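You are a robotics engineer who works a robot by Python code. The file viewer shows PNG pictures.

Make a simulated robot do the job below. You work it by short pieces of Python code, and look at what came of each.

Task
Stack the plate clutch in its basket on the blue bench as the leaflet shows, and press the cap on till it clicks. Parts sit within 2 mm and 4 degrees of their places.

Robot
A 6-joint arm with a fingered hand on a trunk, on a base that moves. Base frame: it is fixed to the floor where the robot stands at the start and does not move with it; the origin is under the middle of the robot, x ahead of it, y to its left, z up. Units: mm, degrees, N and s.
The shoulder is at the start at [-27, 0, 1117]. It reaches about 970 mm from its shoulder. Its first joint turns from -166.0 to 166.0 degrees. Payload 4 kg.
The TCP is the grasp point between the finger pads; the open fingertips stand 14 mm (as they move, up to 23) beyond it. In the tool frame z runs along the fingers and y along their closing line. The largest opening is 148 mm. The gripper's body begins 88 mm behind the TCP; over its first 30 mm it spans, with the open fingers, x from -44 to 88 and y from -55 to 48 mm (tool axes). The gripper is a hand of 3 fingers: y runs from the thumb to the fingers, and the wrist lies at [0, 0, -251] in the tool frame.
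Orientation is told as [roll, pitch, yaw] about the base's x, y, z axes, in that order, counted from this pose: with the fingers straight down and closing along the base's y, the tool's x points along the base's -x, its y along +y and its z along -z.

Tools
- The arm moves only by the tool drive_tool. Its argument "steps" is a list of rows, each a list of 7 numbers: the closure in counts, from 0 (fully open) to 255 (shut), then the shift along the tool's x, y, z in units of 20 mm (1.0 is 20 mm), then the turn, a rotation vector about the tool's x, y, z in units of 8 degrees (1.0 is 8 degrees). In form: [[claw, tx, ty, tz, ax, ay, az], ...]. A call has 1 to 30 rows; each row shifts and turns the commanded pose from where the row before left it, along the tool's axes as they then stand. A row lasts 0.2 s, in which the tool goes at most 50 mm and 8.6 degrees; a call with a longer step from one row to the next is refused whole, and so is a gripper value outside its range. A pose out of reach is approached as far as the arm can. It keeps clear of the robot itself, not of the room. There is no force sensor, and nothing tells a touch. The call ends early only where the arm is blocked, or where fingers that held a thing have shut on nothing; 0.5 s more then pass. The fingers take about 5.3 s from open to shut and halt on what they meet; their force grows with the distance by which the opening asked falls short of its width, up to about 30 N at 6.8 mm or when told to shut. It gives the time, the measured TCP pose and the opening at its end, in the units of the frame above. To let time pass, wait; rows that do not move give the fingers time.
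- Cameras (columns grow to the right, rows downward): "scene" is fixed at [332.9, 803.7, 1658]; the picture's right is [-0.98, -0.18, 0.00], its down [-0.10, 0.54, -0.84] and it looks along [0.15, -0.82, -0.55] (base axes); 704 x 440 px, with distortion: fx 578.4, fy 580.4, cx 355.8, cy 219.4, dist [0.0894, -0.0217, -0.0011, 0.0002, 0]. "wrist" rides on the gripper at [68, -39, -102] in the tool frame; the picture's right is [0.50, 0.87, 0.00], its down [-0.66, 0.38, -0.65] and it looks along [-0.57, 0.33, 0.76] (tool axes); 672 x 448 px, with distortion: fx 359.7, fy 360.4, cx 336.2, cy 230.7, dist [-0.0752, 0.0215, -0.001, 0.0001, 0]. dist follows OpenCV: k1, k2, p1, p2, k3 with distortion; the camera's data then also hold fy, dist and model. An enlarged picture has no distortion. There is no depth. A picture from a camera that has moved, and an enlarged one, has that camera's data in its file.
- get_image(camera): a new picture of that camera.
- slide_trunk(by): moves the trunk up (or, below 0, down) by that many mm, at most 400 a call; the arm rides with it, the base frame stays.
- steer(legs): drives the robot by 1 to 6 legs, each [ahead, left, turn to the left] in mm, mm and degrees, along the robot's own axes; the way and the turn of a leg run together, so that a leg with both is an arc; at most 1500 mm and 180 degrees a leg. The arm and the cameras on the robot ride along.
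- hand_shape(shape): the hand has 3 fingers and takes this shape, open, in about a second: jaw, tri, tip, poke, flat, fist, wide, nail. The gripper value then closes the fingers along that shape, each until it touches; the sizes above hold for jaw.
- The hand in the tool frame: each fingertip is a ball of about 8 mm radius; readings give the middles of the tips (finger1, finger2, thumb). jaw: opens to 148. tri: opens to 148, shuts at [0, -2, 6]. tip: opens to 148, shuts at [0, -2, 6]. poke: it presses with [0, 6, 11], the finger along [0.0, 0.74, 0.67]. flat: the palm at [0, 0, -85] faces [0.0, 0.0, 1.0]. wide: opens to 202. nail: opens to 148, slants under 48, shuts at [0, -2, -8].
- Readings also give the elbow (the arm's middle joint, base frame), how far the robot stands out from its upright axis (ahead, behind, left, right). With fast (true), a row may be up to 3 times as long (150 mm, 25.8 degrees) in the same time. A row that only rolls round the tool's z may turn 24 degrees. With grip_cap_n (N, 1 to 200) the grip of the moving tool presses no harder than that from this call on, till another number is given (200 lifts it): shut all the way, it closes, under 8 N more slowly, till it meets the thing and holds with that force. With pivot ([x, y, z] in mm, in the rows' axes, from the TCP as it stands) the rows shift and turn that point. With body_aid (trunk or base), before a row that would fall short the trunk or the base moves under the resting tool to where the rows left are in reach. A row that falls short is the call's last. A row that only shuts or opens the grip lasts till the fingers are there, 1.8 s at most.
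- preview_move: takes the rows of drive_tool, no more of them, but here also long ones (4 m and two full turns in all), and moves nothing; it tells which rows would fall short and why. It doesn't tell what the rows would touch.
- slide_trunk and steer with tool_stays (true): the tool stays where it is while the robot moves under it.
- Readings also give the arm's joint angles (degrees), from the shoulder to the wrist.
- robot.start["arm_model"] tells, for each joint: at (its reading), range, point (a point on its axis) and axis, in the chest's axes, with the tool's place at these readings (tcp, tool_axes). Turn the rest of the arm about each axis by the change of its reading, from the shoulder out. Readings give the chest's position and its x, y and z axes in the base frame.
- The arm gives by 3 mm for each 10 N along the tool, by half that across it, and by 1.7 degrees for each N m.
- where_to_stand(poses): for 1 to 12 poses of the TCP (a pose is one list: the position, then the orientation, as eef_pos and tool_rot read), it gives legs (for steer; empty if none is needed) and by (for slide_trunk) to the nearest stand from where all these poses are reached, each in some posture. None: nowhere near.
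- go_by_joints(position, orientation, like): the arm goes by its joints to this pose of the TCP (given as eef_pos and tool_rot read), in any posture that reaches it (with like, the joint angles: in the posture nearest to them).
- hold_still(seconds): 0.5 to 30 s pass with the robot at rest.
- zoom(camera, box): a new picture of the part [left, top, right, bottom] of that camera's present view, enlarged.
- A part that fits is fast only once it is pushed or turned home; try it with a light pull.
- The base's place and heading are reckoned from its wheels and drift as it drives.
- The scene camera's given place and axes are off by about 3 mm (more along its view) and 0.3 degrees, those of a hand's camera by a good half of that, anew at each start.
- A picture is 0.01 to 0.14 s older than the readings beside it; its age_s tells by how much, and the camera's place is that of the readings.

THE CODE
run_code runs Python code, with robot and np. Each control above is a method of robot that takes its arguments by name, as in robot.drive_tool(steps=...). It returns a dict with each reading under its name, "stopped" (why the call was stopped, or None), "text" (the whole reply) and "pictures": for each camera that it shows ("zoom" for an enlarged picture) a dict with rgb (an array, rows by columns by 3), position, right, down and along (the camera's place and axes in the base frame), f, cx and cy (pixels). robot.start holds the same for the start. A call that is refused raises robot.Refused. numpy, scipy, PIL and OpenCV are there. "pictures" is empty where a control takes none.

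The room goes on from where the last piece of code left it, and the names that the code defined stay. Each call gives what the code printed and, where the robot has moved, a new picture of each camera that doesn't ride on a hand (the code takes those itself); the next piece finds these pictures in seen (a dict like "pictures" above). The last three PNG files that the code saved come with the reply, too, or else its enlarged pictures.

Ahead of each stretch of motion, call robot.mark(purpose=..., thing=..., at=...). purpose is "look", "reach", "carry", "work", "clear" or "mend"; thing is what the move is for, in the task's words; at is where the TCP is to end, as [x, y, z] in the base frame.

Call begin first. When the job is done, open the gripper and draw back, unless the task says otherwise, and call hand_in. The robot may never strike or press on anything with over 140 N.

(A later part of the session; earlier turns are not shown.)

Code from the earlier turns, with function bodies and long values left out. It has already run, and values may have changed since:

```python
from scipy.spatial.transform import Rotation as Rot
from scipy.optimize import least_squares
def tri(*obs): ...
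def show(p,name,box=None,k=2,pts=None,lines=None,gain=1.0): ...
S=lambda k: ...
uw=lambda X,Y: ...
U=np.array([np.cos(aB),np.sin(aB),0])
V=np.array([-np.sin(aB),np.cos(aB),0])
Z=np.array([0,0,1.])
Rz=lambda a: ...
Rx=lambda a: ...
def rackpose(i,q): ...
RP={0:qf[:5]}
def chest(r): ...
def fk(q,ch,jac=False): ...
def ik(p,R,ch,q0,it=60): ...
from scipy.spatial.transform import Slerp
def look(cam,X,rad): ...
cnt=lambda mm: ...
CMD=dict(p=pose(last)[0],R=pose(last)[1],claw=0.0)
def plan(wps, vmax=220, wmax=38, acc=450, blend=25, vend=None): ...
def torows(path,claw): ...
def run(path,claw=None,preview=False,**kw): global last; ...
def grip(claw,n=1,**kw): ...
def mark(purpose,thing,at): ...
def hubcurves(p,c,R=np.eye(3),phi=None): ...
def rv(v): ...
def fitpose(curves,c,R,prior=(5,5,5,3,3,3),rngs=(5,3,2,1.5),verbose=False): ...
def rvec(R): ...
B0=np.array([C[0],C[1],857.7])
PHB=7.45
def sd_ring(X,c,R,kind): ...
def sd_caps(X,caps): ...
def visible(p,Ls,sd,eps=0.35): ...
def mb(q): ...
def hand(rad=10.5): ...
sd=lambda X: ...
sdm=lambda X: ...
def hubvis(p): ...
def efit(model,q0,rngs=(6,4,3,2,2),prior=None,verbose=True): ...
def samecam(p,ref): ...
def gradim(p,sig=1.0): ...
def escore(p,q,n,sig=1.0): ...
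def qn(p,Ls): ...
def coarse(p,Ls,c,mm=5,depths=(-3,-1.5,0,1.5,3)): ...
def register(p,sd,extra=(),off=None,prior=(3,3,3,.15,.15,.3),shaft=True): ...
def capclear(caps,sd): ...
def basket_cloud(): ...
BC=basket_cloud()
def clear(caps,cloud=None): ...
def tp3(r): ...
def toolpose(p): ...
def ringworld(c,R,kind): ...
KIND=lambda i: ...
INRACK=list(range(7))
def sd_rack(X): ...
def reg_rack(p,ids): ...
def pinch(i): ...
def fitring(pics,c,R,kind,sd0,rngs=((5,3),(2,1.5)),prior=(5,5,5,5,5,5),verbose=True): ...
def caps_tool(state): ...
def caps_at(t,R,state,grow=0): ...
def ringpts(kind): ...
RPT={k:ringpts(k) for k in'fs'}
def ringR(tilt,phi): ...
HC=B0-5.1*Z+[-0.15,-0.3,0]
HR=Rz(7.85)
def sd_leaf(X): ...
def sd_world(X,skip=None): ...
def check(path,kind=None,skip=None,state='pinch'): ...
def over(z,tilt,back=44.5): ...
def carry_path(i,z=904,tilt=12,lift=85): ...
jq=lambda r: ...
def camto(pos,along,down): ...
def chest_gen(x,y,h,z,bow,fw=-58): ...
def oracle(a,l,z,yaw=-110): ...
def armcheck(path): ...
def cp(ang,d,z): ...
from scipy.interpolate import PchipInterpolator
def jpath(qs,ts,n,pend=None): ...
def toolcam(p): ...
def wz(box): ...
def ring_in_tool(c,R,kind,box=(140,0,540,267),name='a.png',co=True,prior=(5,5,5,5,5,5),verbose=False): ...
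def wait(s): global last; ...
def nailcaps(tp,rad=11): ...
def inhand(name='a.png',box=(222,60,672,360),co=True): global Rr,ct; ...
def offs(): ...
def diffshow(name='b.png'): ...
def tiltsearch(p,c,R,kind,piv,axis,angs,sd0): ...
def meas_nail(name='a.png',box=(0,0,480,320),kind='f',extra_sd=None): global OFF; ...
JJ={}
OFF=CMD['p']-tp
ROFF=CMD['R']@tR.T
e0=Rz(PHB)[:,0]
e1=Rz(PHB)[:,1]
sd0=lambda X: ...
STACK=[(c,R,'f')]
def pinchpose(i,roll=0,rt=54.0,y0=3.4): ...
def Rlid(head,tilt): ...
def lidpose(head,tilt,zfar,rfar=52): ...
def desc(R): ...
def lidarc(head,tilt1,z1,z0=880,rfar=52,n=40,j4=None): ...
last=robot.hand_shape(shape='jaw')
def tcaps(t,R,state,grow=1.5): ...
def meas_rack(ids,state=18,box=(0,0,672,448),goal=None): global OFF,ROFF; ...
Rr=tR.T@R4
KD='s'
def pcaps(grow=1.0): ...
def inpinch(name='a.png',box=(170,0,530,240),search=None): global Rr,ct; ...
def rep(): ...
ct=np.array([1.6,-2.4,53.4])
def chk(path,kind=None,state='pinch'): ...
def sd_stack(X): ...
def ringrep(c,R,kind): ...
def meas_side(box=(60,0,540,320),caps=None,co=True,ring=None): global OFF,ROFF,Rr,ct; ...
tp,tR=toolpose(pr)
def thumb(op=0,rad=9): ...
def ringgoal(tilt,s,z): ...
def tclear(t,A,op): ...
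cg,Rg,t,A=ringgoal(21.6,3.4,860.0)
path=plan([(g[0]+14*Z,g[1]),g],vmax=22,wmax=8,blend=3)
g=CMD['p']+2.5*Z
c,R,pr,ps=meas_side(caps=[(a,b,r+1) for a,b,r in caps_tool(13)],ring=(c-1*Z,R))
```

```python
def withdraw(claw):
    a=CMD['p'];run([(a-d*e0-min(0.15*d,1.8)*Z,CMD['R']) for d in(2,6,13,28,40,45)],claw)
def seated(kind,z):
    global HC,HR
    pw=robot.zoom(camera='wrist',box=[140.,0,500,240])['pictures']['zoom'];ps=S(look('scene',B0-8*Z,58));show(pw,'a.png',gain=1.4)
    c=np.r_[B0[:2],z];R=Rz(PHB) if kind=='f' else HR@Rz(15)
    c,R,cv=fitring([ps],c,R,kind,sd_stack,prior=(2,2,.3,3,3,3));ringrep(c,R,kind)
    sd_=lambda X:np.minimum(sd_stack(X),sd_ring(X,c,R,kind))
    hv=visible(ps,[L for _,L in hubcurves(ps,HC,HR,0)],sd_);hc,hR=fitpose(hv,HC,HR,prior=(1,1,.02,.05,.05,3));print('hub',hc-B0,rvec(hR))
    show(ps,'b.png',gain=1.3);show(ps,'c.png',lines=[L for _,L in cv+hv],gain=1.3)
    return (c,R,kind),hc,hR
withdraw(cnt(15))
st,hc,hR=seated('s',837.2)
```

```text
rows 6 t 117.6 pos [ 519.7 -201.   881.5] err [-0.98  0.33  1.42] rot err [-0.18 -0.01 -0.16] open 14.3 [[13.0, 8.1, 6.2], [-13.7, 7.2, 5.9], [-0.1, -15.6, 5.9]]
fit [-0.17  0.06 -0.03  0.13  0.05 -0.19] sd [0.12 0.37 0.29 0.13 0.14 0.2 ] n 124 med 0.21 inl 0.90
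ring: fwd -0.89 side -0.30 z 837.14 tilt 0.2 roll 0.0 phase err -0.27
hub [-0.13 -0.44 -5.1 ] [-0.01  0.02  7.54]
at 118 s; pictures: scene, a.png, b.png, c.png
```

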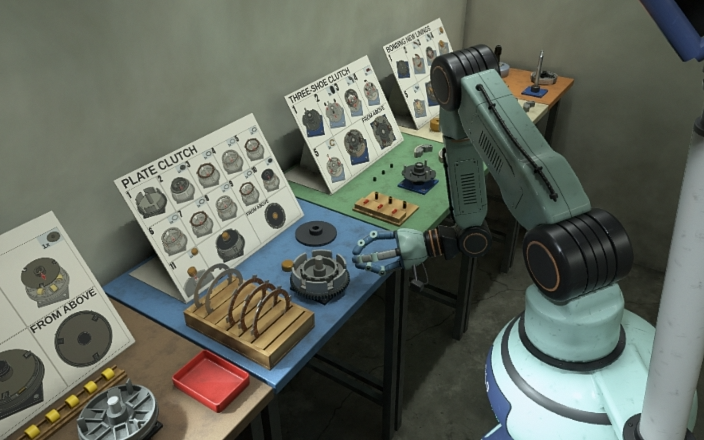

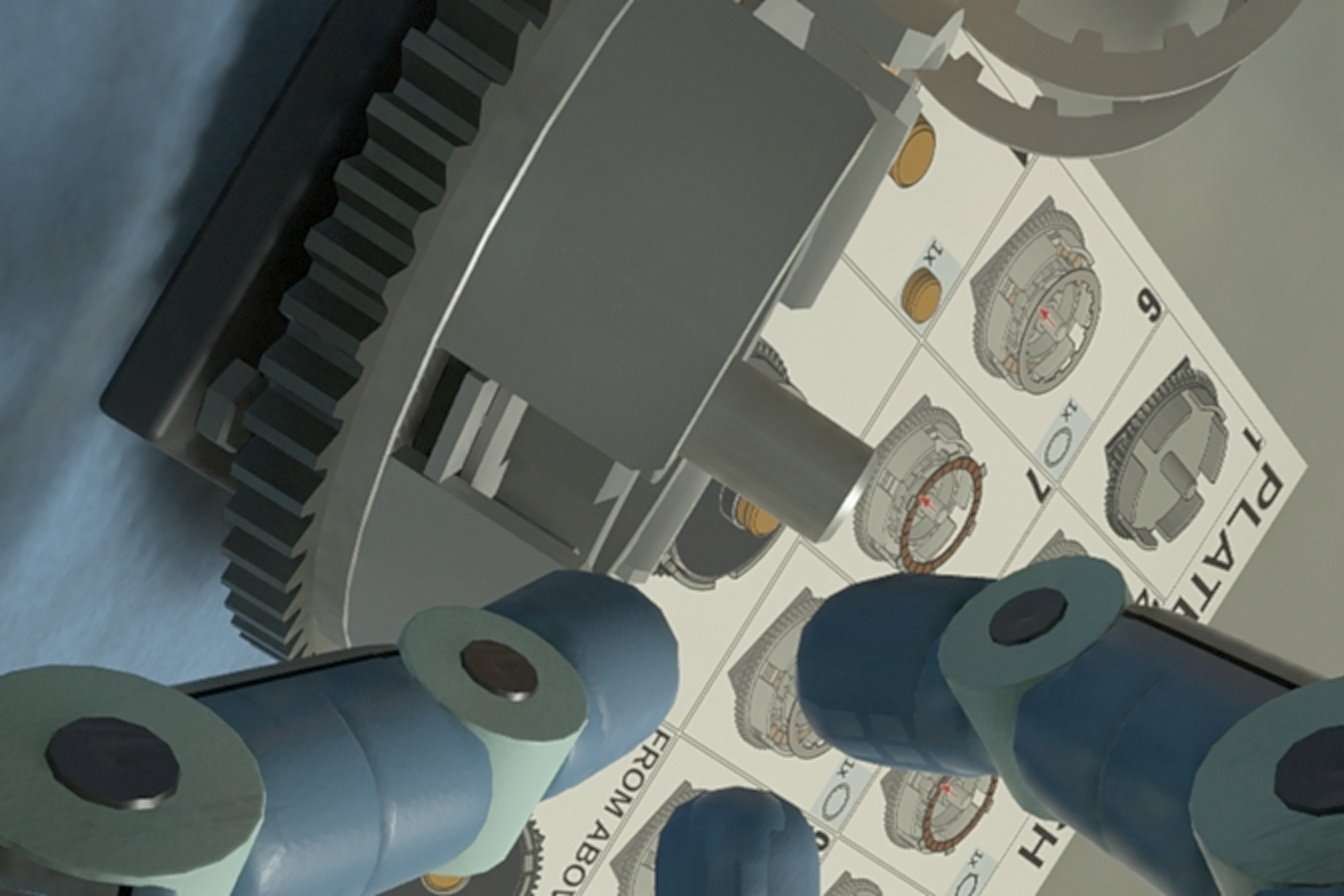

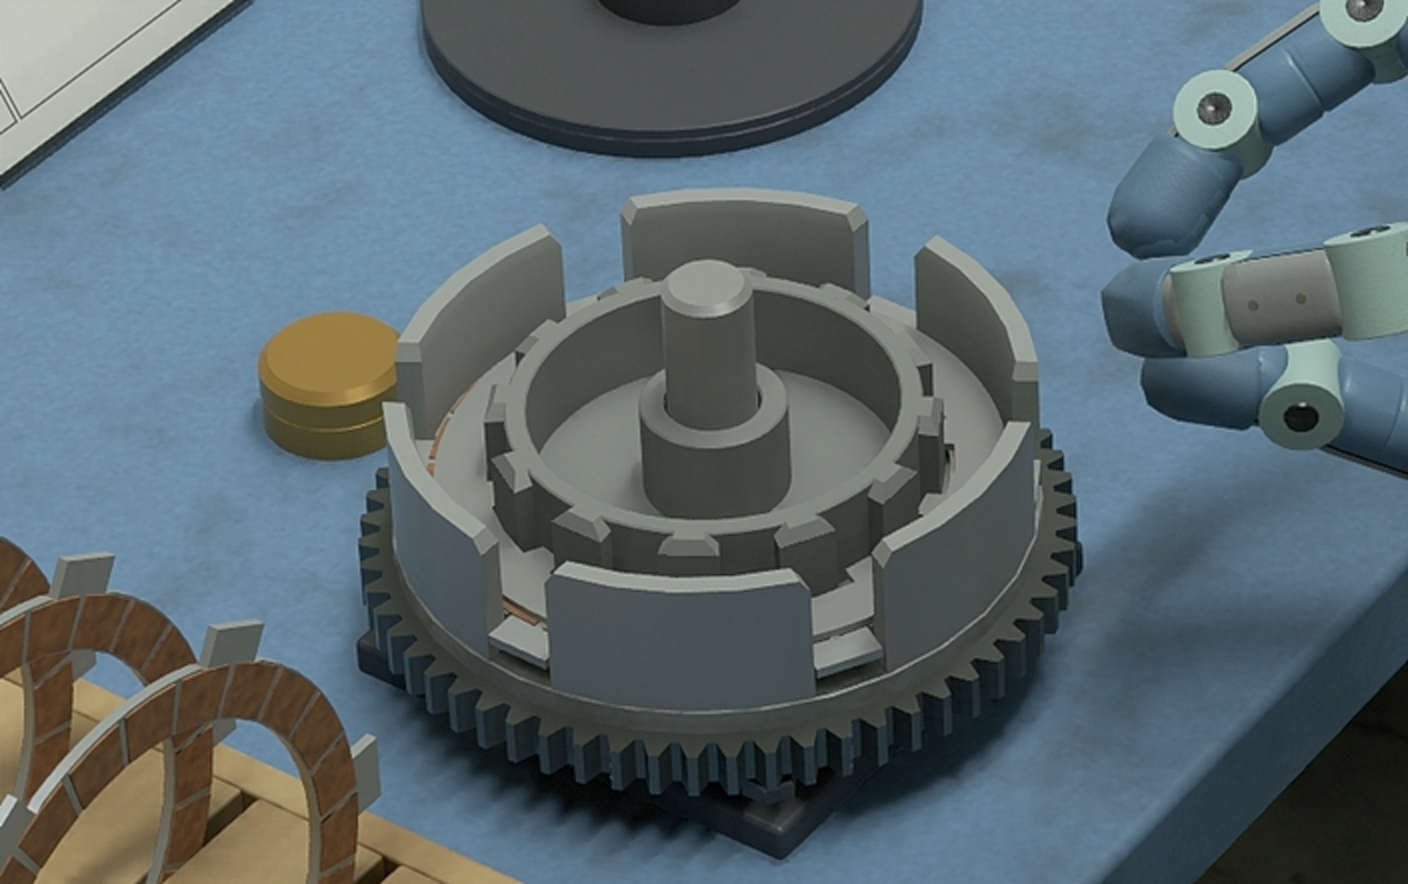

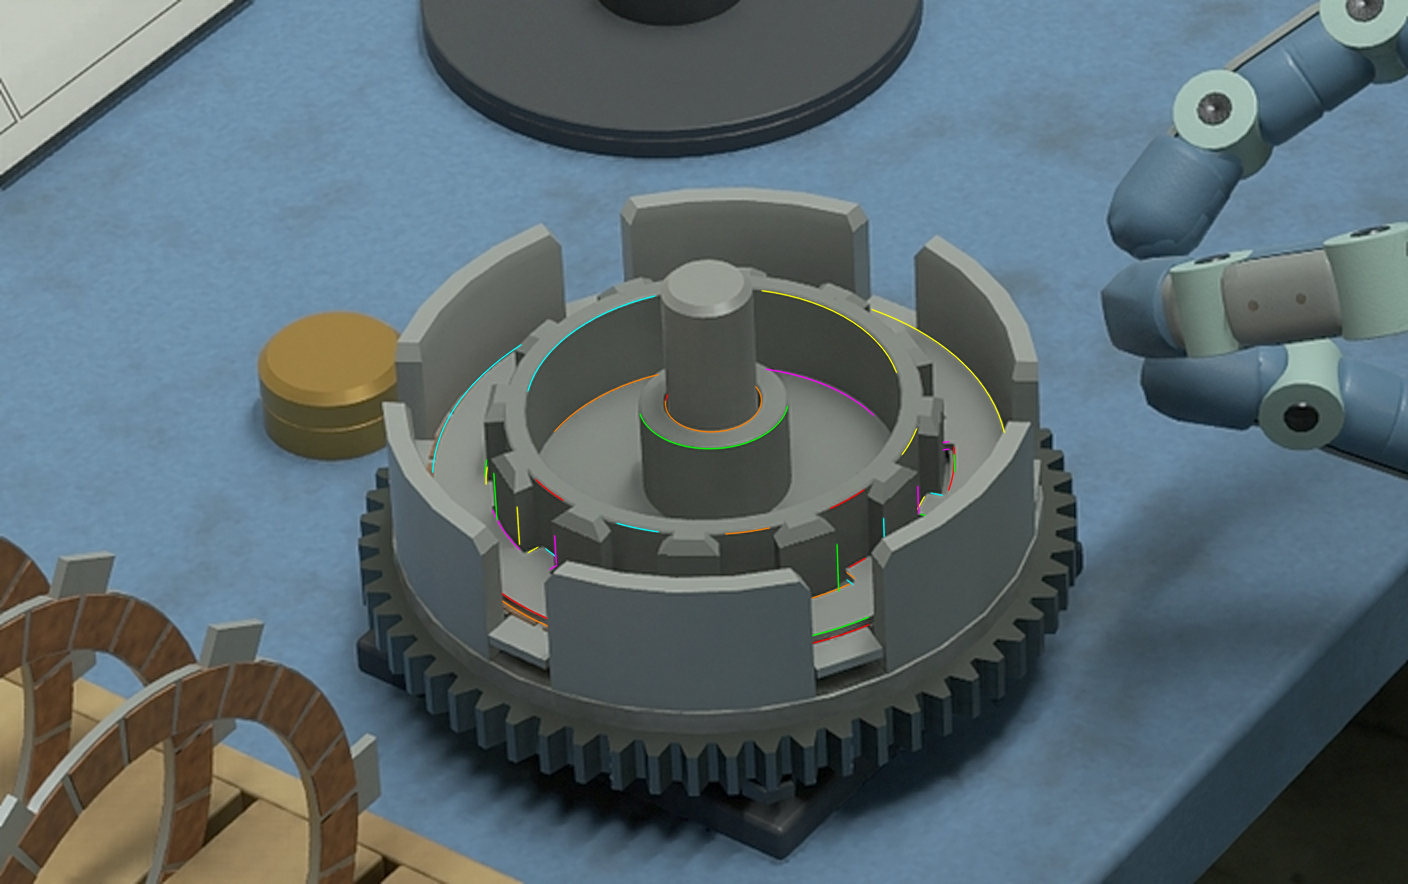

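```python
STACK.append(st);HC,HR=hc,Rz(7.6);OFFS,ROFFS=np.array([6.9,0.3,-1.0]),rv([0,0,0.7]);OFFR,ROFFR=np.array([6.75,2.0,2.1]),rv([0.6,-0.33,0.15])
ch=chest(last);qn_=jq(last);print(qn_)
for roll in(-30,30):
    t,A=pinchpose(1,roll,55,2.4);q=ik(t+OFFR,A,ch,[16,30,97,3,45,15])[0];print(roll,q.round(0),np.degrees(Rot.from_matrix(CMD['R'].T@A).magnitude()),np.linalg.norm(t-251*A[:,2]-CMD['p']+251*CMD['R'][:,2]))
    for s in np.linspace(0,1,7):
        p_,R_=fk(qn_+(q-qn_)*s,ch);print('  ',((p_-OFF)@np.c_[U,V,Z]).round(0),desc(R_))
```

```text
[ 70.5  54.5 132.9 -68.7 -86.5  -6.4]
-30 [ 33.  33. 104.  49.  48. -36.] 77.88837014429555 382.02882838671155
   [550.  10. 882.] [10.2 14.2  0.4]
   [602. -49. 823.] [  2.9  33.8 -12.4]
   [628. -99. 800.] [ -4.   50.2 -19.4]
   [ 630. -106.  798.] [-11.2  63.6 -18.8]
   [622. -51. 807.] [-17.8  74.4  -9.9]
   [616.  65. 838.] [-22.   83.4   6.8]
   [613. 217. 914.] [-22.5  90.   30. ]
30 [  2.  42.  82. -27.  68.  46.] 93.39942004450548 605.9974512963158
   [550.  10. 882.] [10.2 14.2  0.4]
   [598.  27. 802.] [13.1 35.7 -0.5]
   [645.  37. 760.] [10.1 53.8 -3.8]
   [682.  62. 759.] [ 3.5 67.5 -9.6]
   [695. 112. 790.] [ -5.2  77.  -16.4]
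   [674. 185. 843.] [-14.5  83.8 -23.1]
   [613. 272. 914.] [-22.5  90.  -30. ]
at 118 s; pictures: none, as the robot has not moved
```

```python
def wristpath(goal,qseed,via,X=np.zeros(3),n=40,ws=None):
    # wrist joints run evenly from here to the goal while the tool point X follows a spline through via=[(s,point),...]
    ch=chest(last);qa=ik(CMD['p'],CMD['R'],ch,jq(last))[0];qb,e=ik(*goal,ch,qseed);assert e<.1
    f=PchipInterpolator([0]+[v[0] for v in via]+[1],np.array([CMD['p']+CMD['R']@X]+[v[1] for v in via]+[goal[0]+goal[1]@X])@np.c_[U,V,Z])
    w=(lambda s:s) if ws is None else PchipInterpolator(*ws);o=[];q=qa.copy()
    for s in np.linspace(0,1,n+1)[1:]:
        q[3:]=qa[3:]+(qb[3:]-qa[3:])*w(s);T=np.c_[U,V,Z]@f(s)
        def r(x):
            p,R=fk(np.r_[x,q[3:]],ch);return p+R@X-T
        q[:3]=least_squares(r,q[:3]).x;o.append((*fk(q,ch),q.copy()))
    o[-1]=(*goal,qb);return o
UV=lambda u,v,z:u*U+v*V+z*Z
def showpath(o,k=5):
    for p,R,q in o[k-1::k]: print(((p-OFF)@np.c_[U,V,Z]).round(0),desc(R),q.round(0))
HELD,KD,ROLL=1,'f',-30
t,A=pinchpose(HELD,ROLL,55.3,2.4);hov=(t+OFFR-34*A[:,2],ROFFR@A)
o=wristpath(hov,[33,33,104,49,48,-36],[(0.35,UV(565,60,935)+OFF),(0.75,UV(603,155,962)+OFF)]);showpath(o)
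path=plan([a[:2] for a in o],vmax=200,wmax=36,blend=4);chk(path,None,20);run(path,preview=True)
```

```text
[555.  25. 904.] [ 7.6 29.6 -9.2] [ 63.  38. 143. -54. -69. -10.]
[560.  43. 923.] [  8.2  41.4 -17.5] [ 53.  25. 146. -40. -52. -13.]
[567.  65. 937.] [  8.3  50.6 -21.2] [ 42.  17. 145. -25. -34. -17.]
[578.  93. 949.] [  6.6  57.7 -19.9] [ 33.  13. 140. -11. -17. -21.]
[592. 126. 958.] [  2.5  63.5 -13.5] [ 28.  12. 131.   4.   0. -24.]
[603. 155. 962.] [-3.7 69.9 -2.3] [ 27.  15. 121.  18.  18. -28.]
[609. 179. 957.] [-11.6  78.3  12.8] [ 31.  21. 111.  33.  35. -32.]
[613. 199. 943.] [-22.3  89.9  30.7] [ 36.  30. 103.  47.  52. -35.]
hand  [20.4 19.8 18.2 16.9 26.3 36.7 47.5 48.9 48.7 55.5 52.2 47.7 43.  37.7 32.1 26.3 20.5 16.4 14.8]
plate [99. 99. 99. 99. 99. 99. 99. 99. 99. 99. 99. 99. 99. 99. 99. 99. 99. 99. 99.]
19 every row is in reach
fingertips at the last pose, as now bent (base frame): [[661.0, -41.0, 945.0], [652.0, -61.0, 932.0], [635.0, -42.0, 938.0]]
at 118 s; pictures: scene
```

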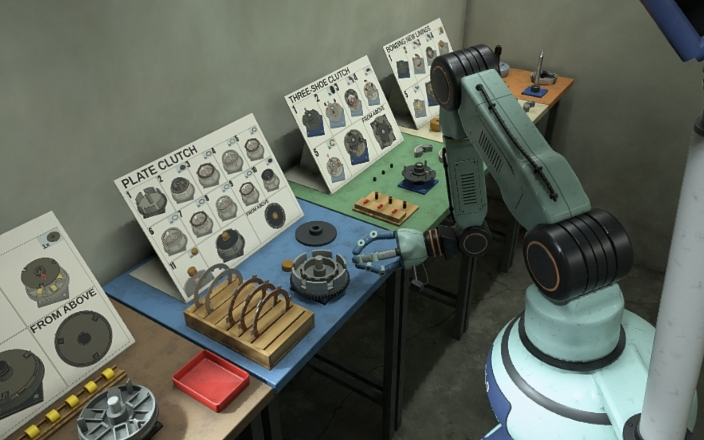

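```python
def wristpath(goal,qseed,via,X=np.zeros(3),n=40,ws=None):
    ch=chest(last);qa=ik(CMD['p'],CMD['R'],ch,jq(last))[0];qb,e=ik(*goal,ch,qseed);assert e<.1
    f=PchipInterpolator([0]+[v[0] for v in via]+[1],np.array([CMD['p']+CMD['R']@X]+[v[1] for v in via]+[goal[0]+goal[1]@X])@np.c_[U,V,Z])
    w=(lambda s:s) if ws is None else PchipInterpolator(*ws);o=[];q=qa.copy();sl=Slerp([0,1],Rot.from_matrix([CMD['R'],goal[1]]))
    for s in np.linspace(0,1,n+1)[1:]:
        k=float(np.clip(w(s),0,1));q[3:5]=(qa+(qb-qa)*k)[3:5];T=np.c_[U,V,Z]@f(s);B=sl(k).as_matrix()
        def r(x):
            p,R=fk(np.r_[x[:3],q[3:5],x[3]],ch);return np.r_[p+R@X-T,rvec(B.T@R)[2]]
        q[[0,1,2,5]]=least_squares(r,q[[0,1,2,5]]).x;o.append((*fk(q,ch),q.copy()))
    o[-1]=(*goal,qb);return o
o=wristpath(hov,[33,33,104,49,48,-36],[(0.3,UV(578,45,930)+OFF),(0.7,UV(608,125,958)+OFF)]);showpath(o)
path=plan([a[:2] for a in o],vmax=200,wmax=36,blend=4);chk(path,None,20)
txt=robot.preview_move(steps=torows(path,cnt(23)))['text'];print(txt);assert 'every row' in txt
mark('reach','second friction plate',t+OFFR)
run(path,cnt(23));print(last['joint angles'])
OFF,ROFF=OFFR.copy(),ROFFR.copy()
pr,ps=meas_rack([1,2,3],state=23,box=(100,0,600,333))
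```

```text
[563.  22. 905.] [ 1.1 28.6  2.3] [ 63.  38. 141. -54. -69.   4.]
[574.  38. 924.] [-8.1 38.1  1.2] [ 53.  26. 144. -40. -52.  12.]
[584.  57. 938.] [-15.2  45.1  -1.1] [ 43.  18. 143. -25. -34.  13.]
[596.  81. 949.] [-19.6  51.8  -2.9] [ 34.  14. 137. -11. -17.   9.]
[605. 108. 957.] [-20.7  60.2  -2.5] [ 30.  14. 129.   4.   0.  -1.]
[609. 136. 958.] [-19.6  70.2   2.5] [ 29.  16. 120.  18.  18. -13.]
[612. 167. 953.] [-19.   80.   13.8] [ 32.  21. 111.  33.  35. -26.]
[613. 199. 943.] [-22.3  89.9  30.7] [ 36.  30. 103.  47.  52. -35.]
hand  [19.8 17.2 14.  19.4 30.2 38.4 36.5 37.5 47.  53.3 54.  46.1 38.  29.9 22.2 16.8 14.8]
plate [99. 99. 99. 99. 99. 99. 99. 99. 99. 99. 99. 99. 99. 99. 99. 99. 99.]
every row is in reach
fingertips at the last pose, as now bent (base frame): [[661.0, -41.0, 945.0], [652.0, -61.0, 932.0], [635.0, -42.0, 938.0]]
rows 17 t 121.2 pos [648.  -51.  944.1] err [-1.51 -0.66  1.27] rot err [-0.3   0.02 -0.15] open 20.9 [[17.0, 10.3, 6.3], [-17.6, 9.0, 6.2], [-0.1, -19.8, 5.7]]
[35.9, 29.4, 0.0, 103.5, 46.7, 52.2, -35.0]
fit [ 0.11 -0.03 -0.18  0.04 -0.09  0.05] sd [0.06 0.05 0.12 0.09 0.06 0.04] n 640 med 0.30 inl 0.78
OFF [ 5.34  1.03 -0.03] ROFF [ 0.38 -0.64  0.17]
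at 121 s; pictures: scene, a.png, b.png
```

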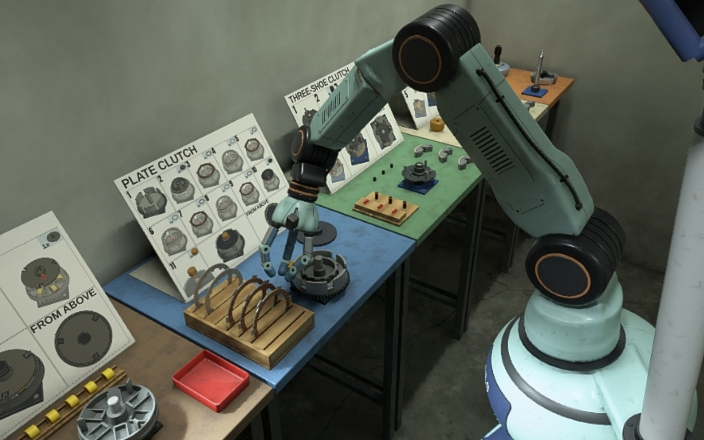

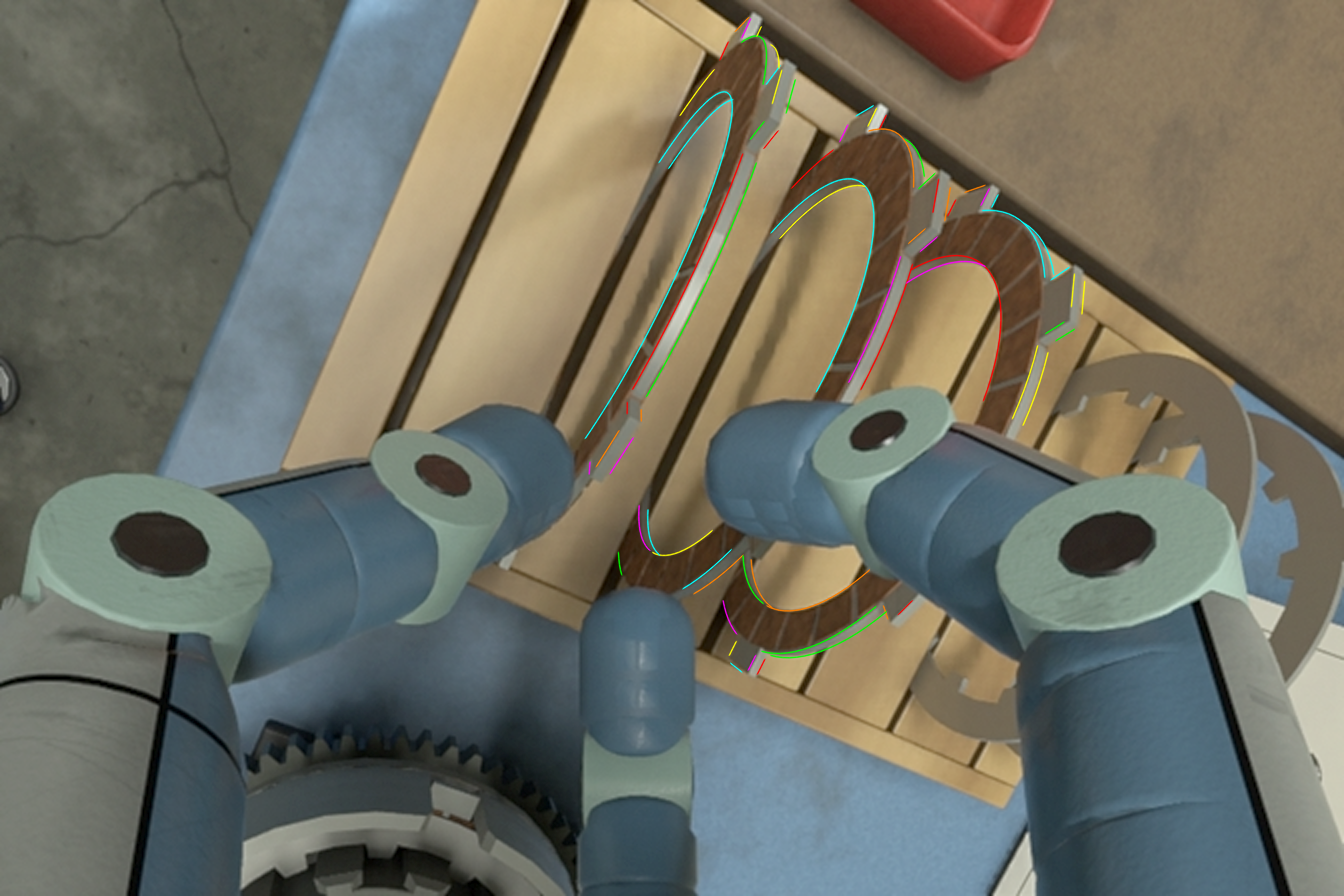

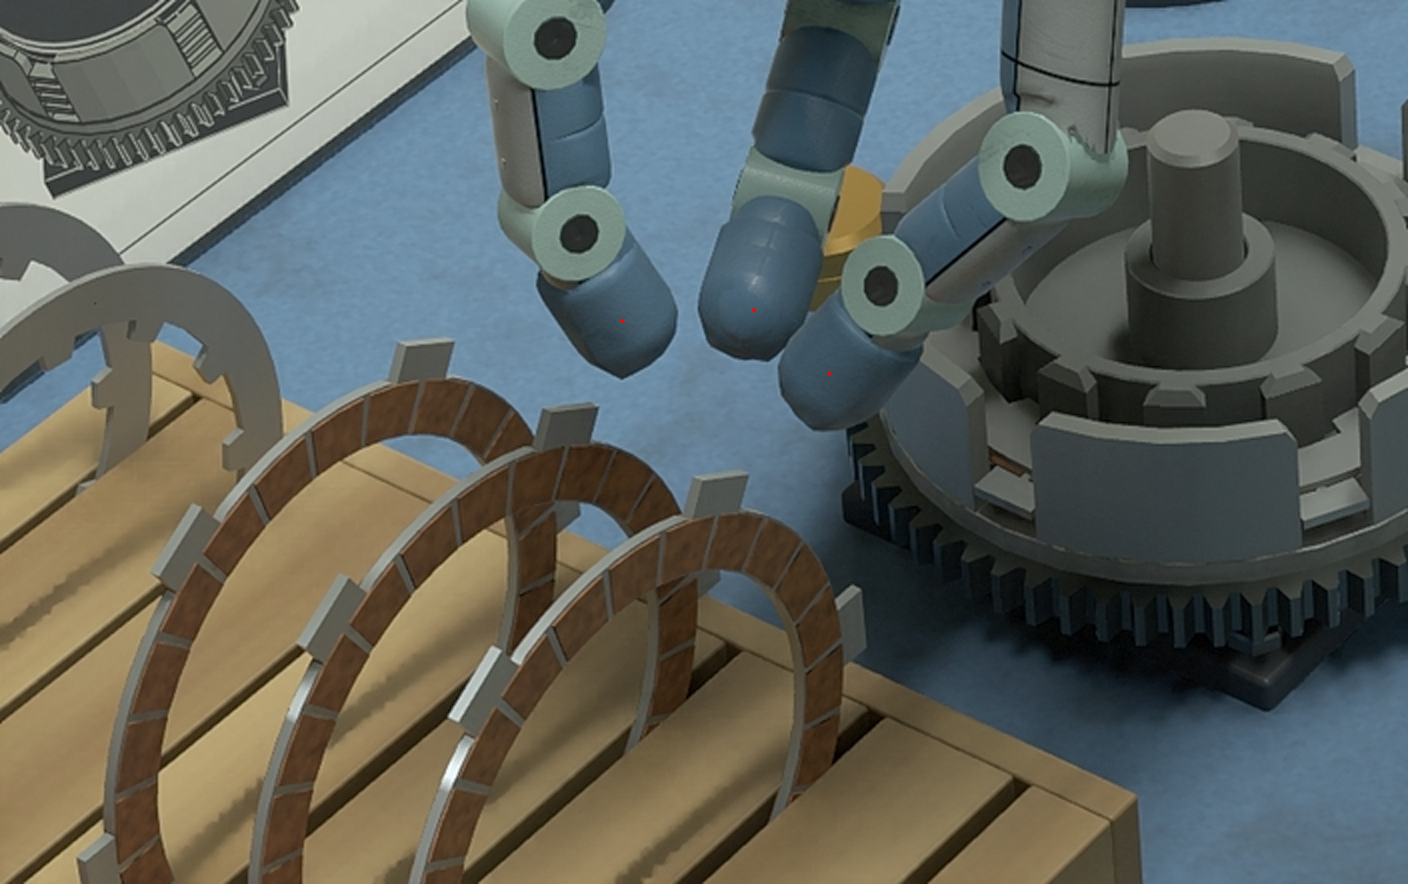

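```python
def pick(i,roll,rt,y0,ids,name):
    global ct,Rr,pr,ps
    t,A=pinchpose(i,roll,rt,y0);g=(t+OFF,ROFF@A);mark('reach',name,g[0])
    run(plan([(g[0]-22*A[:,2],g[1]),g],vmax=50,blend=5))
    pr,ps=meas_rack(ids,state=23,box=(100,0,600,333));tp,tR=toolpose(pr);c_,R_=rackpose(i,RP[i]);ct=(c_-tp)@tR;Rr=tR.T@R_;print('ring in tool',ct)
    if abs(ct[2]-rt)<1.4 and abs(ct[1]+y0)<2 and abs(ct[0])<2.2:
        grip(255,2,grip_cap_n=7.5);ct[1]=-2.6;return True
    return False
ok=pick(1,-30,55.8,3.0,[1,2,3],'second friction plate');print(ok)
if ok:
    p=inpinch(search=np.arange(-4,4.1,1));ps=S(look('scene',CMD['p']-OFF+20*CMD['R'][:,2],70));show(ps,'b.png',gain=1.3)
```

```text
rows 4 t 122.4 pos [654.2 -35.8 911.8] err [-0.87  0.26  0.11] rot err [-0.07  0.33 -0.17] open 20.9 [[17.0, 10.3, 6.3], [-17.6, 9.0, 6.2], [-0.1, -19.8, 5.7]]
fit [ 0.05  0.   -0.06  0.06 -0.06  0.02] sd [0.05 0.03 0.08 0.07 0.05 0.03] n 664 med 0.47 inl 0.72
OFF [5.35 0.75 0.47] ROFF [ 0.14 -0.91  0.19]
ring in tool [-0.09 -2.62 55.25]
rows 2 t 123.9 pos [654. -36. 912.] err [-1.07  0.06  0.31] rot err [-0.07  0.33 -0.17] open 5.8 [[6.3, 5.2, 3.5], [-6.9, 4.5, 4.8], [-0.5, -8.4, 4.9]]
True
search 0.0 2.7136403735897803
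fit [-0.04  0.22  0.55 -0.05  0.57 -0.17] sd [0.07 0.16 0.48 0.06 0.23 0.12] n 187 med 0.30 inl 0.70
ring in tool [-0.98 -1.44 55.66] droop to thumb -0.2 twist 0.5 tip r [52.64 51.19 50.78] tip h [ 6.85  6.03 -6.81] phase -150.3
at 124 s; pictures: scene, a.png, b.png
```

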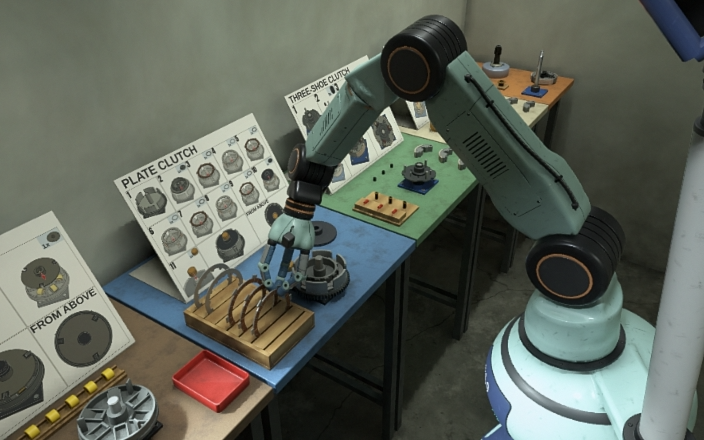

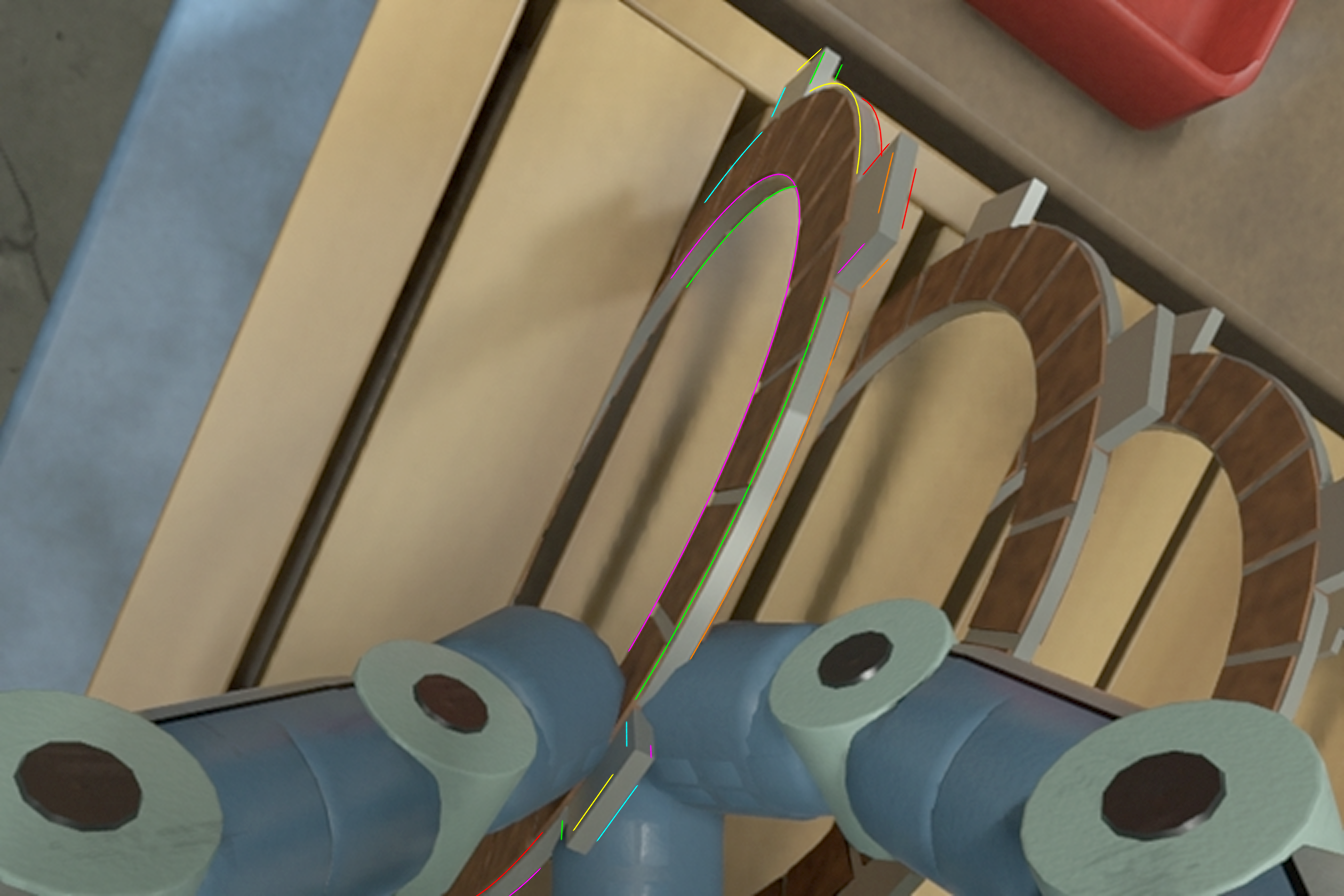

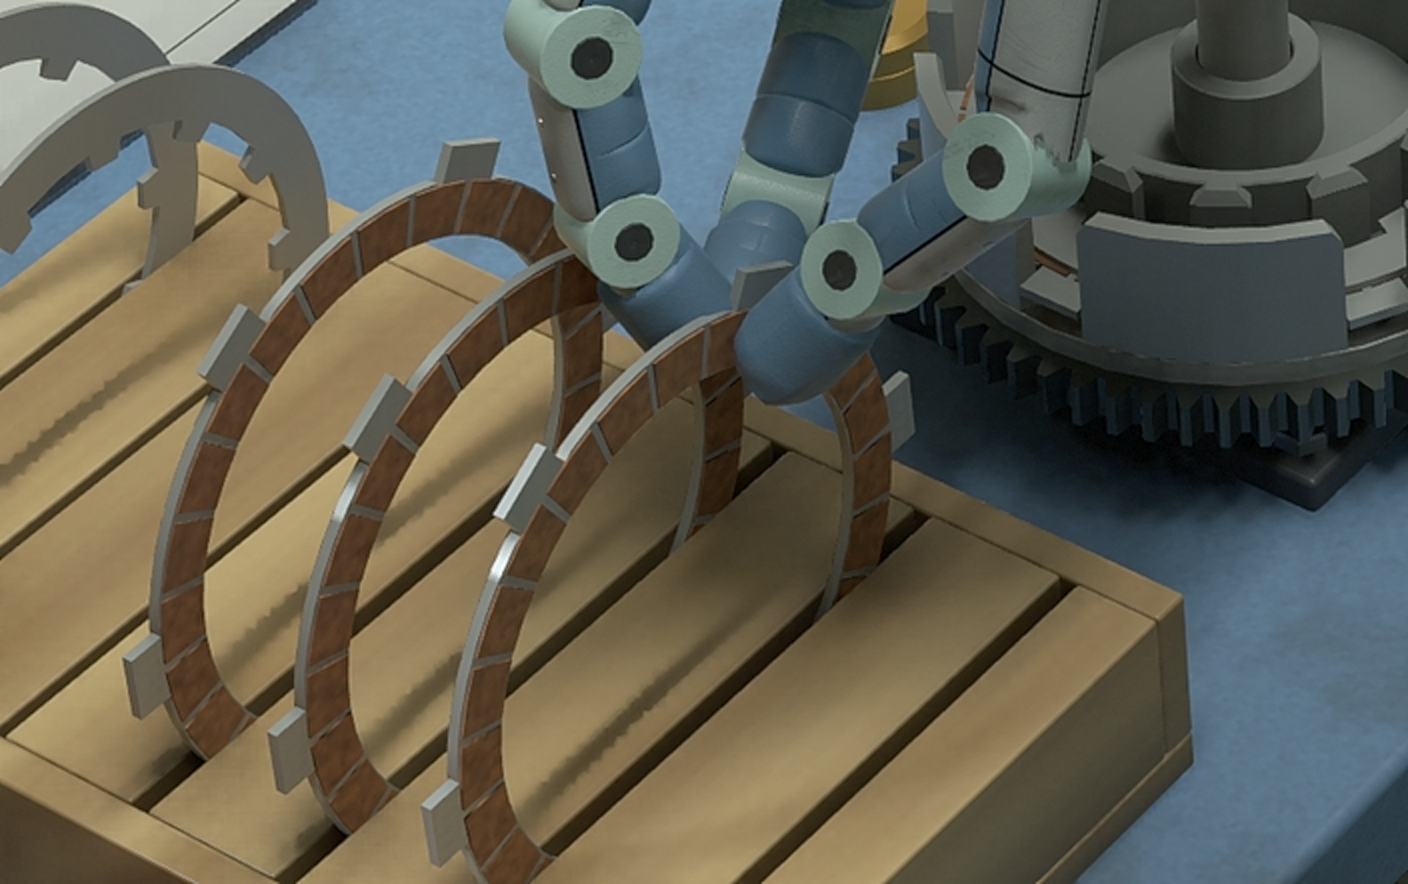

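```python
def lift(name,side=8):
    a=CMD['p'];g=a+46*Z-1.0*U-side*V
    mark('carry',name,g)
    run(plan([(a+10*Z-1.0*U,CMD['R']),(g,CMD['R'])],vmax=55,blend=5));INRACK.remove(HELD)
    p=inpinch(search=np.arange(-12,12.1,1.5));ps=S(look('scene',CMD['p']-OFF+45*CMD['R'][:,2],70));show(ps,'b.png',gain=1.3)
lift('second friction plate')
```

```text
rows 5 t 125.4 pos [649.2 -42.5 957.3] err [-1.88  0.57 -0.39] rot err [-0.07  0.33 -0.17] open 5.8 [[6.3, 5.2, 3.5], [-6.1, 5.0, 4.2], [0.0, -9.1, 6.2]]
search -4.5 2.846014508366013
fit [ 0.09 -0.2  -0.58 -0.04  0.    0.09] sd [0.09 0.13 0.47 0.04 0.19 0.07] n 258 med 0.32 inl 0.74
ring in tool [-2.08  1.91 54.08] droop to thumb -5.0 twist -0.1 tip r [50.79 49.58 48.7 ] tip h [ 7.7   7.46 -6.77] phase -149.1
at 125 s; pictures: scene, a.png, b.png
```

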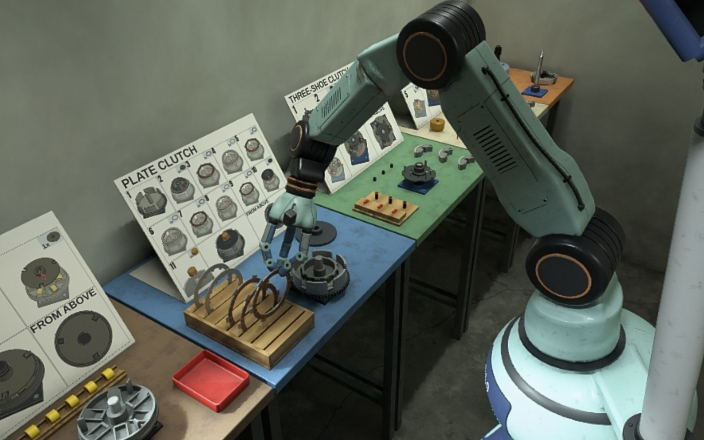

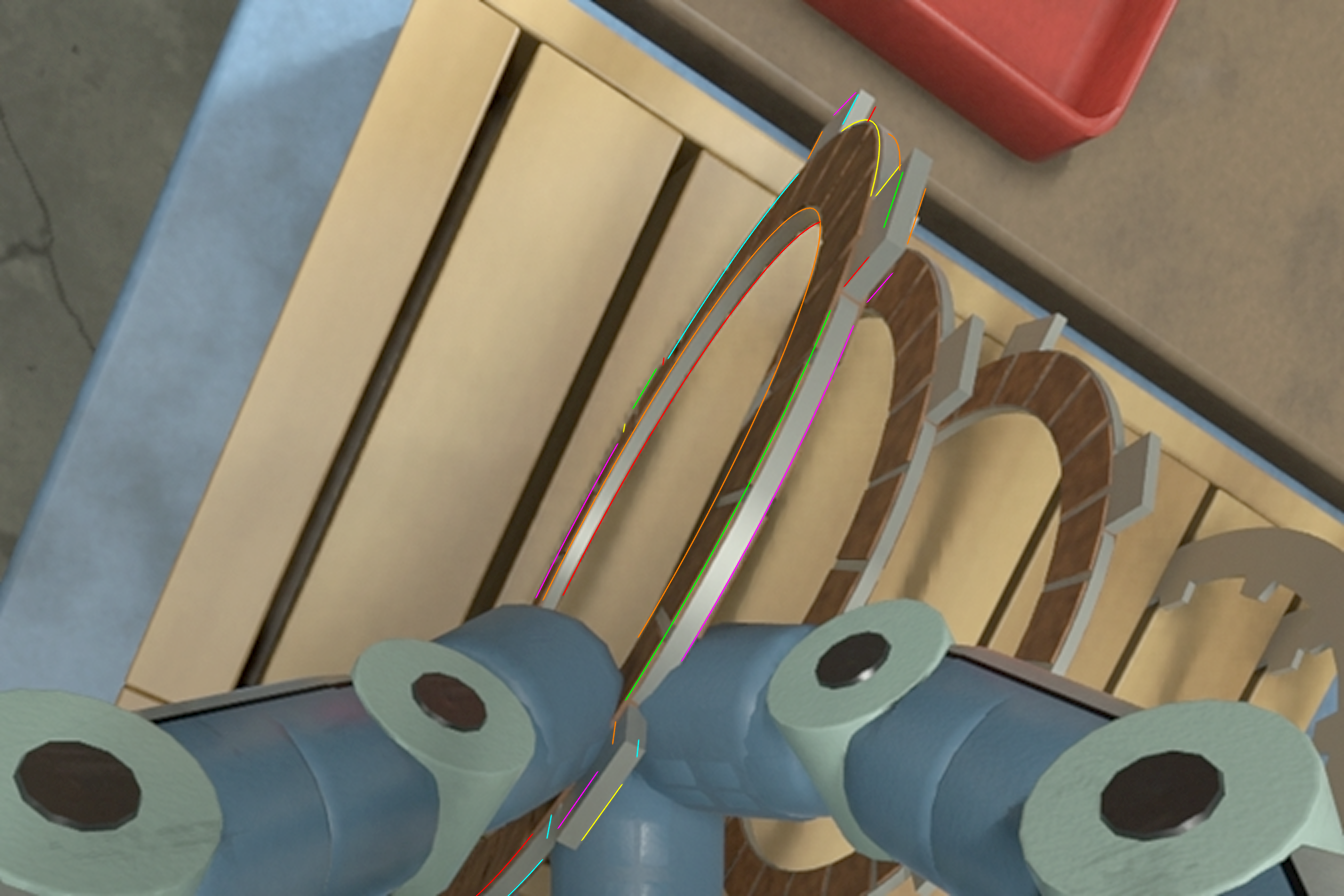

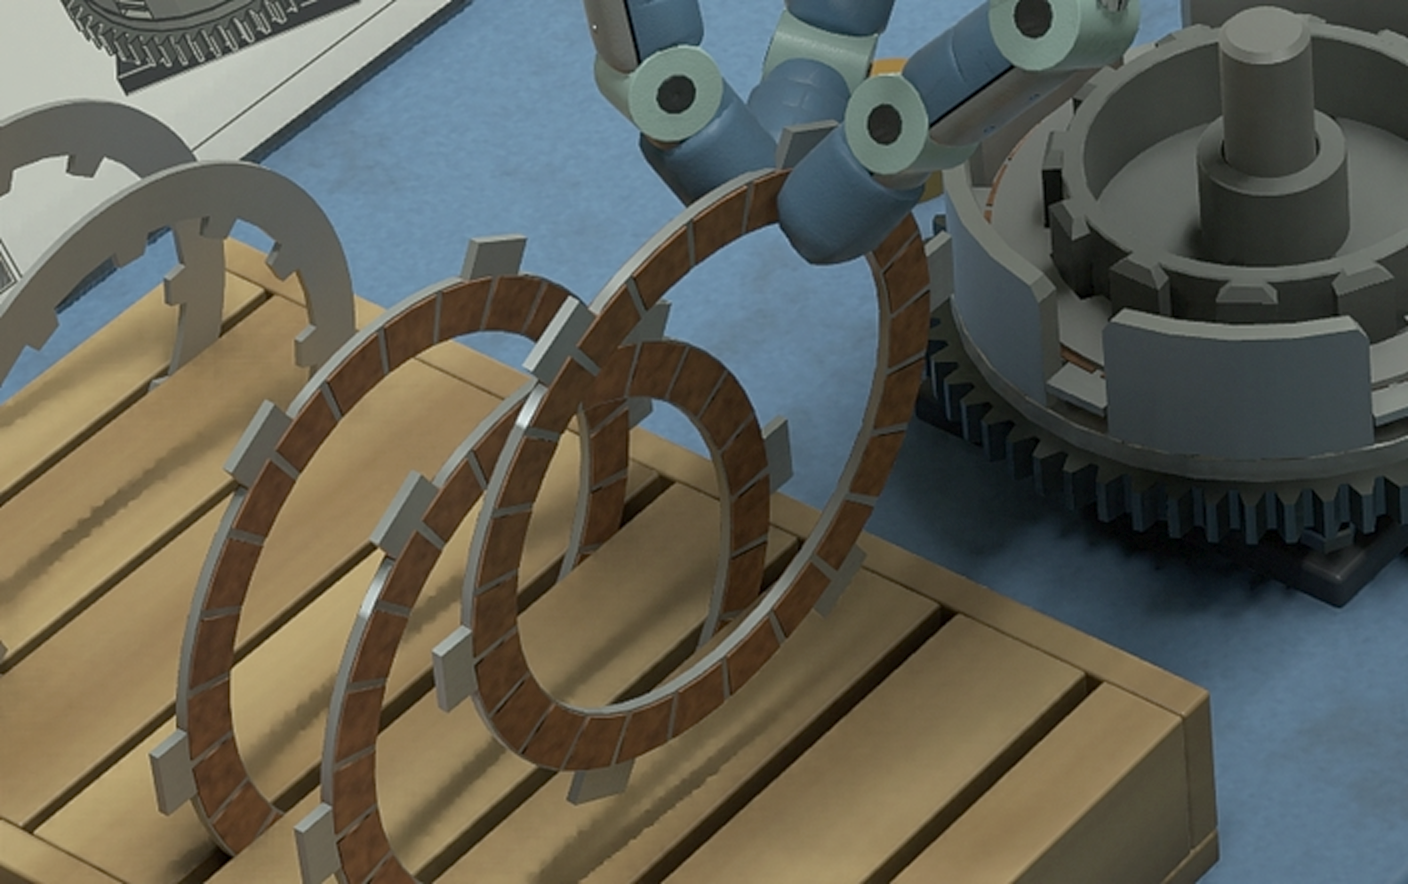

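```python
def plan_carry(tilt,via,ws,zc=886,s=2.0,dexp=None):
    # expected ring centre in the tool once gravity has bent the pinch by about 6 degrees
    piv=np.array([0,-2.4,5.]);cexp=piv+Rx(6)@(ct-piv)
    A=Rlid(PHB+(1.2 if KD=='s' else 0),tilt);t=np.r_[B0[:2],zc]+s*e0-A@cexp;g=(t+OFFS,ROFFS@A)
    o=wristpath(g,[62,47,134,-58,-79,-1],[(a,b+OFF) for a,b in via],X=ct,ws=ws);showpath(o)
    path=plan([a[:2] for a in o],vmax=125,wmax=26,acc=250,blend=4);chk(path,KD)
    txt=robot.preview_move(steps=torows(path,255)[:30])['text'];print(len(path),txt[:60]);assert 'every row' in txt
    return path
print(((CMD['p']-OFF+CMD['R']@ct)@np.c_[U,V,Z]))
path=plan_carry(19,[(0.3,UV(611,155,918)),(0.6,UV(620,90,912))],([0,.3,.6,1],[0,.22,.55,1]))
```

```text
[615.55 232.36 909.63]
[605. 182. 966.] [-19.5  83.1  20. ] [ 33.  21. 110.  38.  42. -29.]
[597. 160. 969.] [-18.6  76.3   9.4] [ 31.  16. 117.  28.  29. -22.]
[590. 136. 967.] [-19.2  68.1   1.2] [ 29.  12. 126.  15.  14. -11.]
[586. 109. 960.] [-19.6  58.   -2.9] [ 30.  11. 135.   0.  -5.   2.]
[584.  87. 951.] [-16.9  49.   -2.4] [ 35.  13. 142. -15. -24.  10.]
[584.  68. 940.] [-11.   41.2  -0.5] [ 44.  20. 145. -29. -42.  12.]
[585.  49. 926.] [-2.3 32.2  0.9] [ 54.  30. 143. -44. -60.   8.]
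[589.  35. 905.] [ 8.2 19.  -0. ] [ 63.  45. 135. -59. -79.   0.]
hand  [26.4 30.4 37.2 42.6 48.8 54.1 58.6 62.4 65.7 61.4 56.2 50.9 45.3 39.5 33.5 31.  30.4 29.8 24.3 19.9 17.9]
plate [14.2 14.6 15.4 16.5 14.3 11.5 10.2 11.   5.1  5.4  4.2  6.3  7.7  9.3  9.4  9.6  9.9 10.6 11.7 12.9 13.6]
21 every row is in reach
fingertips at the last pose, as now be
at 125 s; pictures: scene
```

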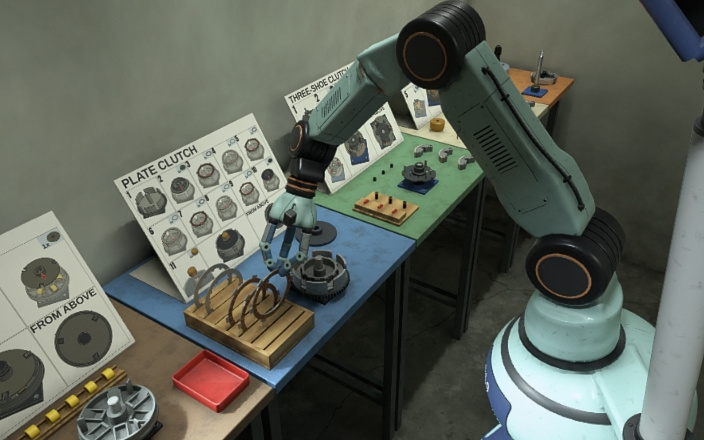

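```python
path=plan_carry(19,[(0.3,UV(612,155,930)),(0.6,UV(624,90,924))],([0,.3,.6,1],[0,.22,.55,1]),zc=888)
mark('carry','second friction plate',path[-1][0]);run(path)
OFF,ROFF=OFFS.copy(),ROFFS.copy()
p=inpinch(search=np.arange(-3,14.1,1))
c,R,pr,ps=meas_side()
```

```text
[605. 182. 973.] [-19.5  82.5  20. ] [ 33.  20. 110.  38.  42. -29.]
[597. 159. 981.] [-18.8  75.3   9.5] [ 31.  14. 117.  28.  29. -21.]
[590. 136. 979.] [-19.5  66.9   1.3] [ 29.  10. 126.  15.  14. -11.]
[588. 109. 971.] [-19.9  56.7  -2.7] [ 30.   9. 135.   0.  -5.   2.]
[587.  87. 962.] [-17.2  47.7  -2.3] [ 35.  12. 142. -15. -23.  11.]
[586.  68. 949.] [-11.2  40.3  -0.5] [ 44.  18. 145. -29. -42.  13.]
[587.  49. 932.] [-2.5 31.7  0.8] [ 54.  29. 143. -44. -60.   9.]
[589.  35. 907.] [ 8.2 19.  -0. ] [ 63.  45. 135. -59. -79.   0.]
hand  [26.7 31.8 38.7 47.9 56.  62.6 67.9 71.9 75.2 73.3 68.2 62.7 56.5 49.6 42.3 34.7 28.6 28.6 25.9 20.6 19.7]
plate [14.5 16.3 19.  15.7 12.9  9.9  8.6 12.4 13.  13.5 12.6 13.6 15.7 17.5 19.2 17.8 16.6 15.8 15.6 15.7 15.8]
21 every row is in reach
fingertips at the last pose, as now be
rows 21 t 130.1 pos [ 562.7 -192.2  909.3] err [-0.29 -0.15  1.56] rot err [-0.2  -0.03 -0.25] open 5.8 [[6.4, 4.6, 4.6], [-6.1, 5.0, 4.2], [0.0, -9.1, 6.2]]
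search 4.0 3.075568356450987
fit [-0.    0.02  0.02 -0.   -0.01 -0.  ] sd [0.07 0.09 0.35 0.04 0.15 0.05] n 263 med 0.28 inl 0.81
ring in tool [-1.32 -0.52 55.45] droop to thumb -1.3 twist -0.0 tip r [51.3  51.33 49.45] tip h [ 6.27  6.68 -7.46] phase -149.1
fit [ 0.27 -0.07 -0.09 -0.01 -0.04  0.07] sd [0.24 0.09 0.08 0.05 0.05 0.08] n 367 med 0.25 inl 0.80
tool [ 556.95 -193.56  908.37] [ 7.5 19.1 -0. ] OFF [ 6.04  1.5  -0.64] ROFF [ 0.02 -0.1   0.67] woff [ 2.52  3.33 -0.76]
ring: fwd 4.68 side -0.52 z 889.74 tilt 17.8 roll 0.0 phase err -0.83
fit [ 0.02 -0.    0.01  0.02  0.01 -0.01] sd [0.04 0.04 0.03 0.04 0.03 0.07] n 673 med 0.28 inl 0.80
ring: fwd 3.78 side -0.25 z 889.71 tilt 17.7 roll -0.1 phase err -1.34
ring in tool [-1.04 -0.84 54.61] droop to thumb -1.4 twist -0.1 tip r [50.42 50.51 48.6 ] tip h [ 6.6   7.04 -7.12] phase -148.7
at 130 s; pictures: scene, a.png, b.png
```

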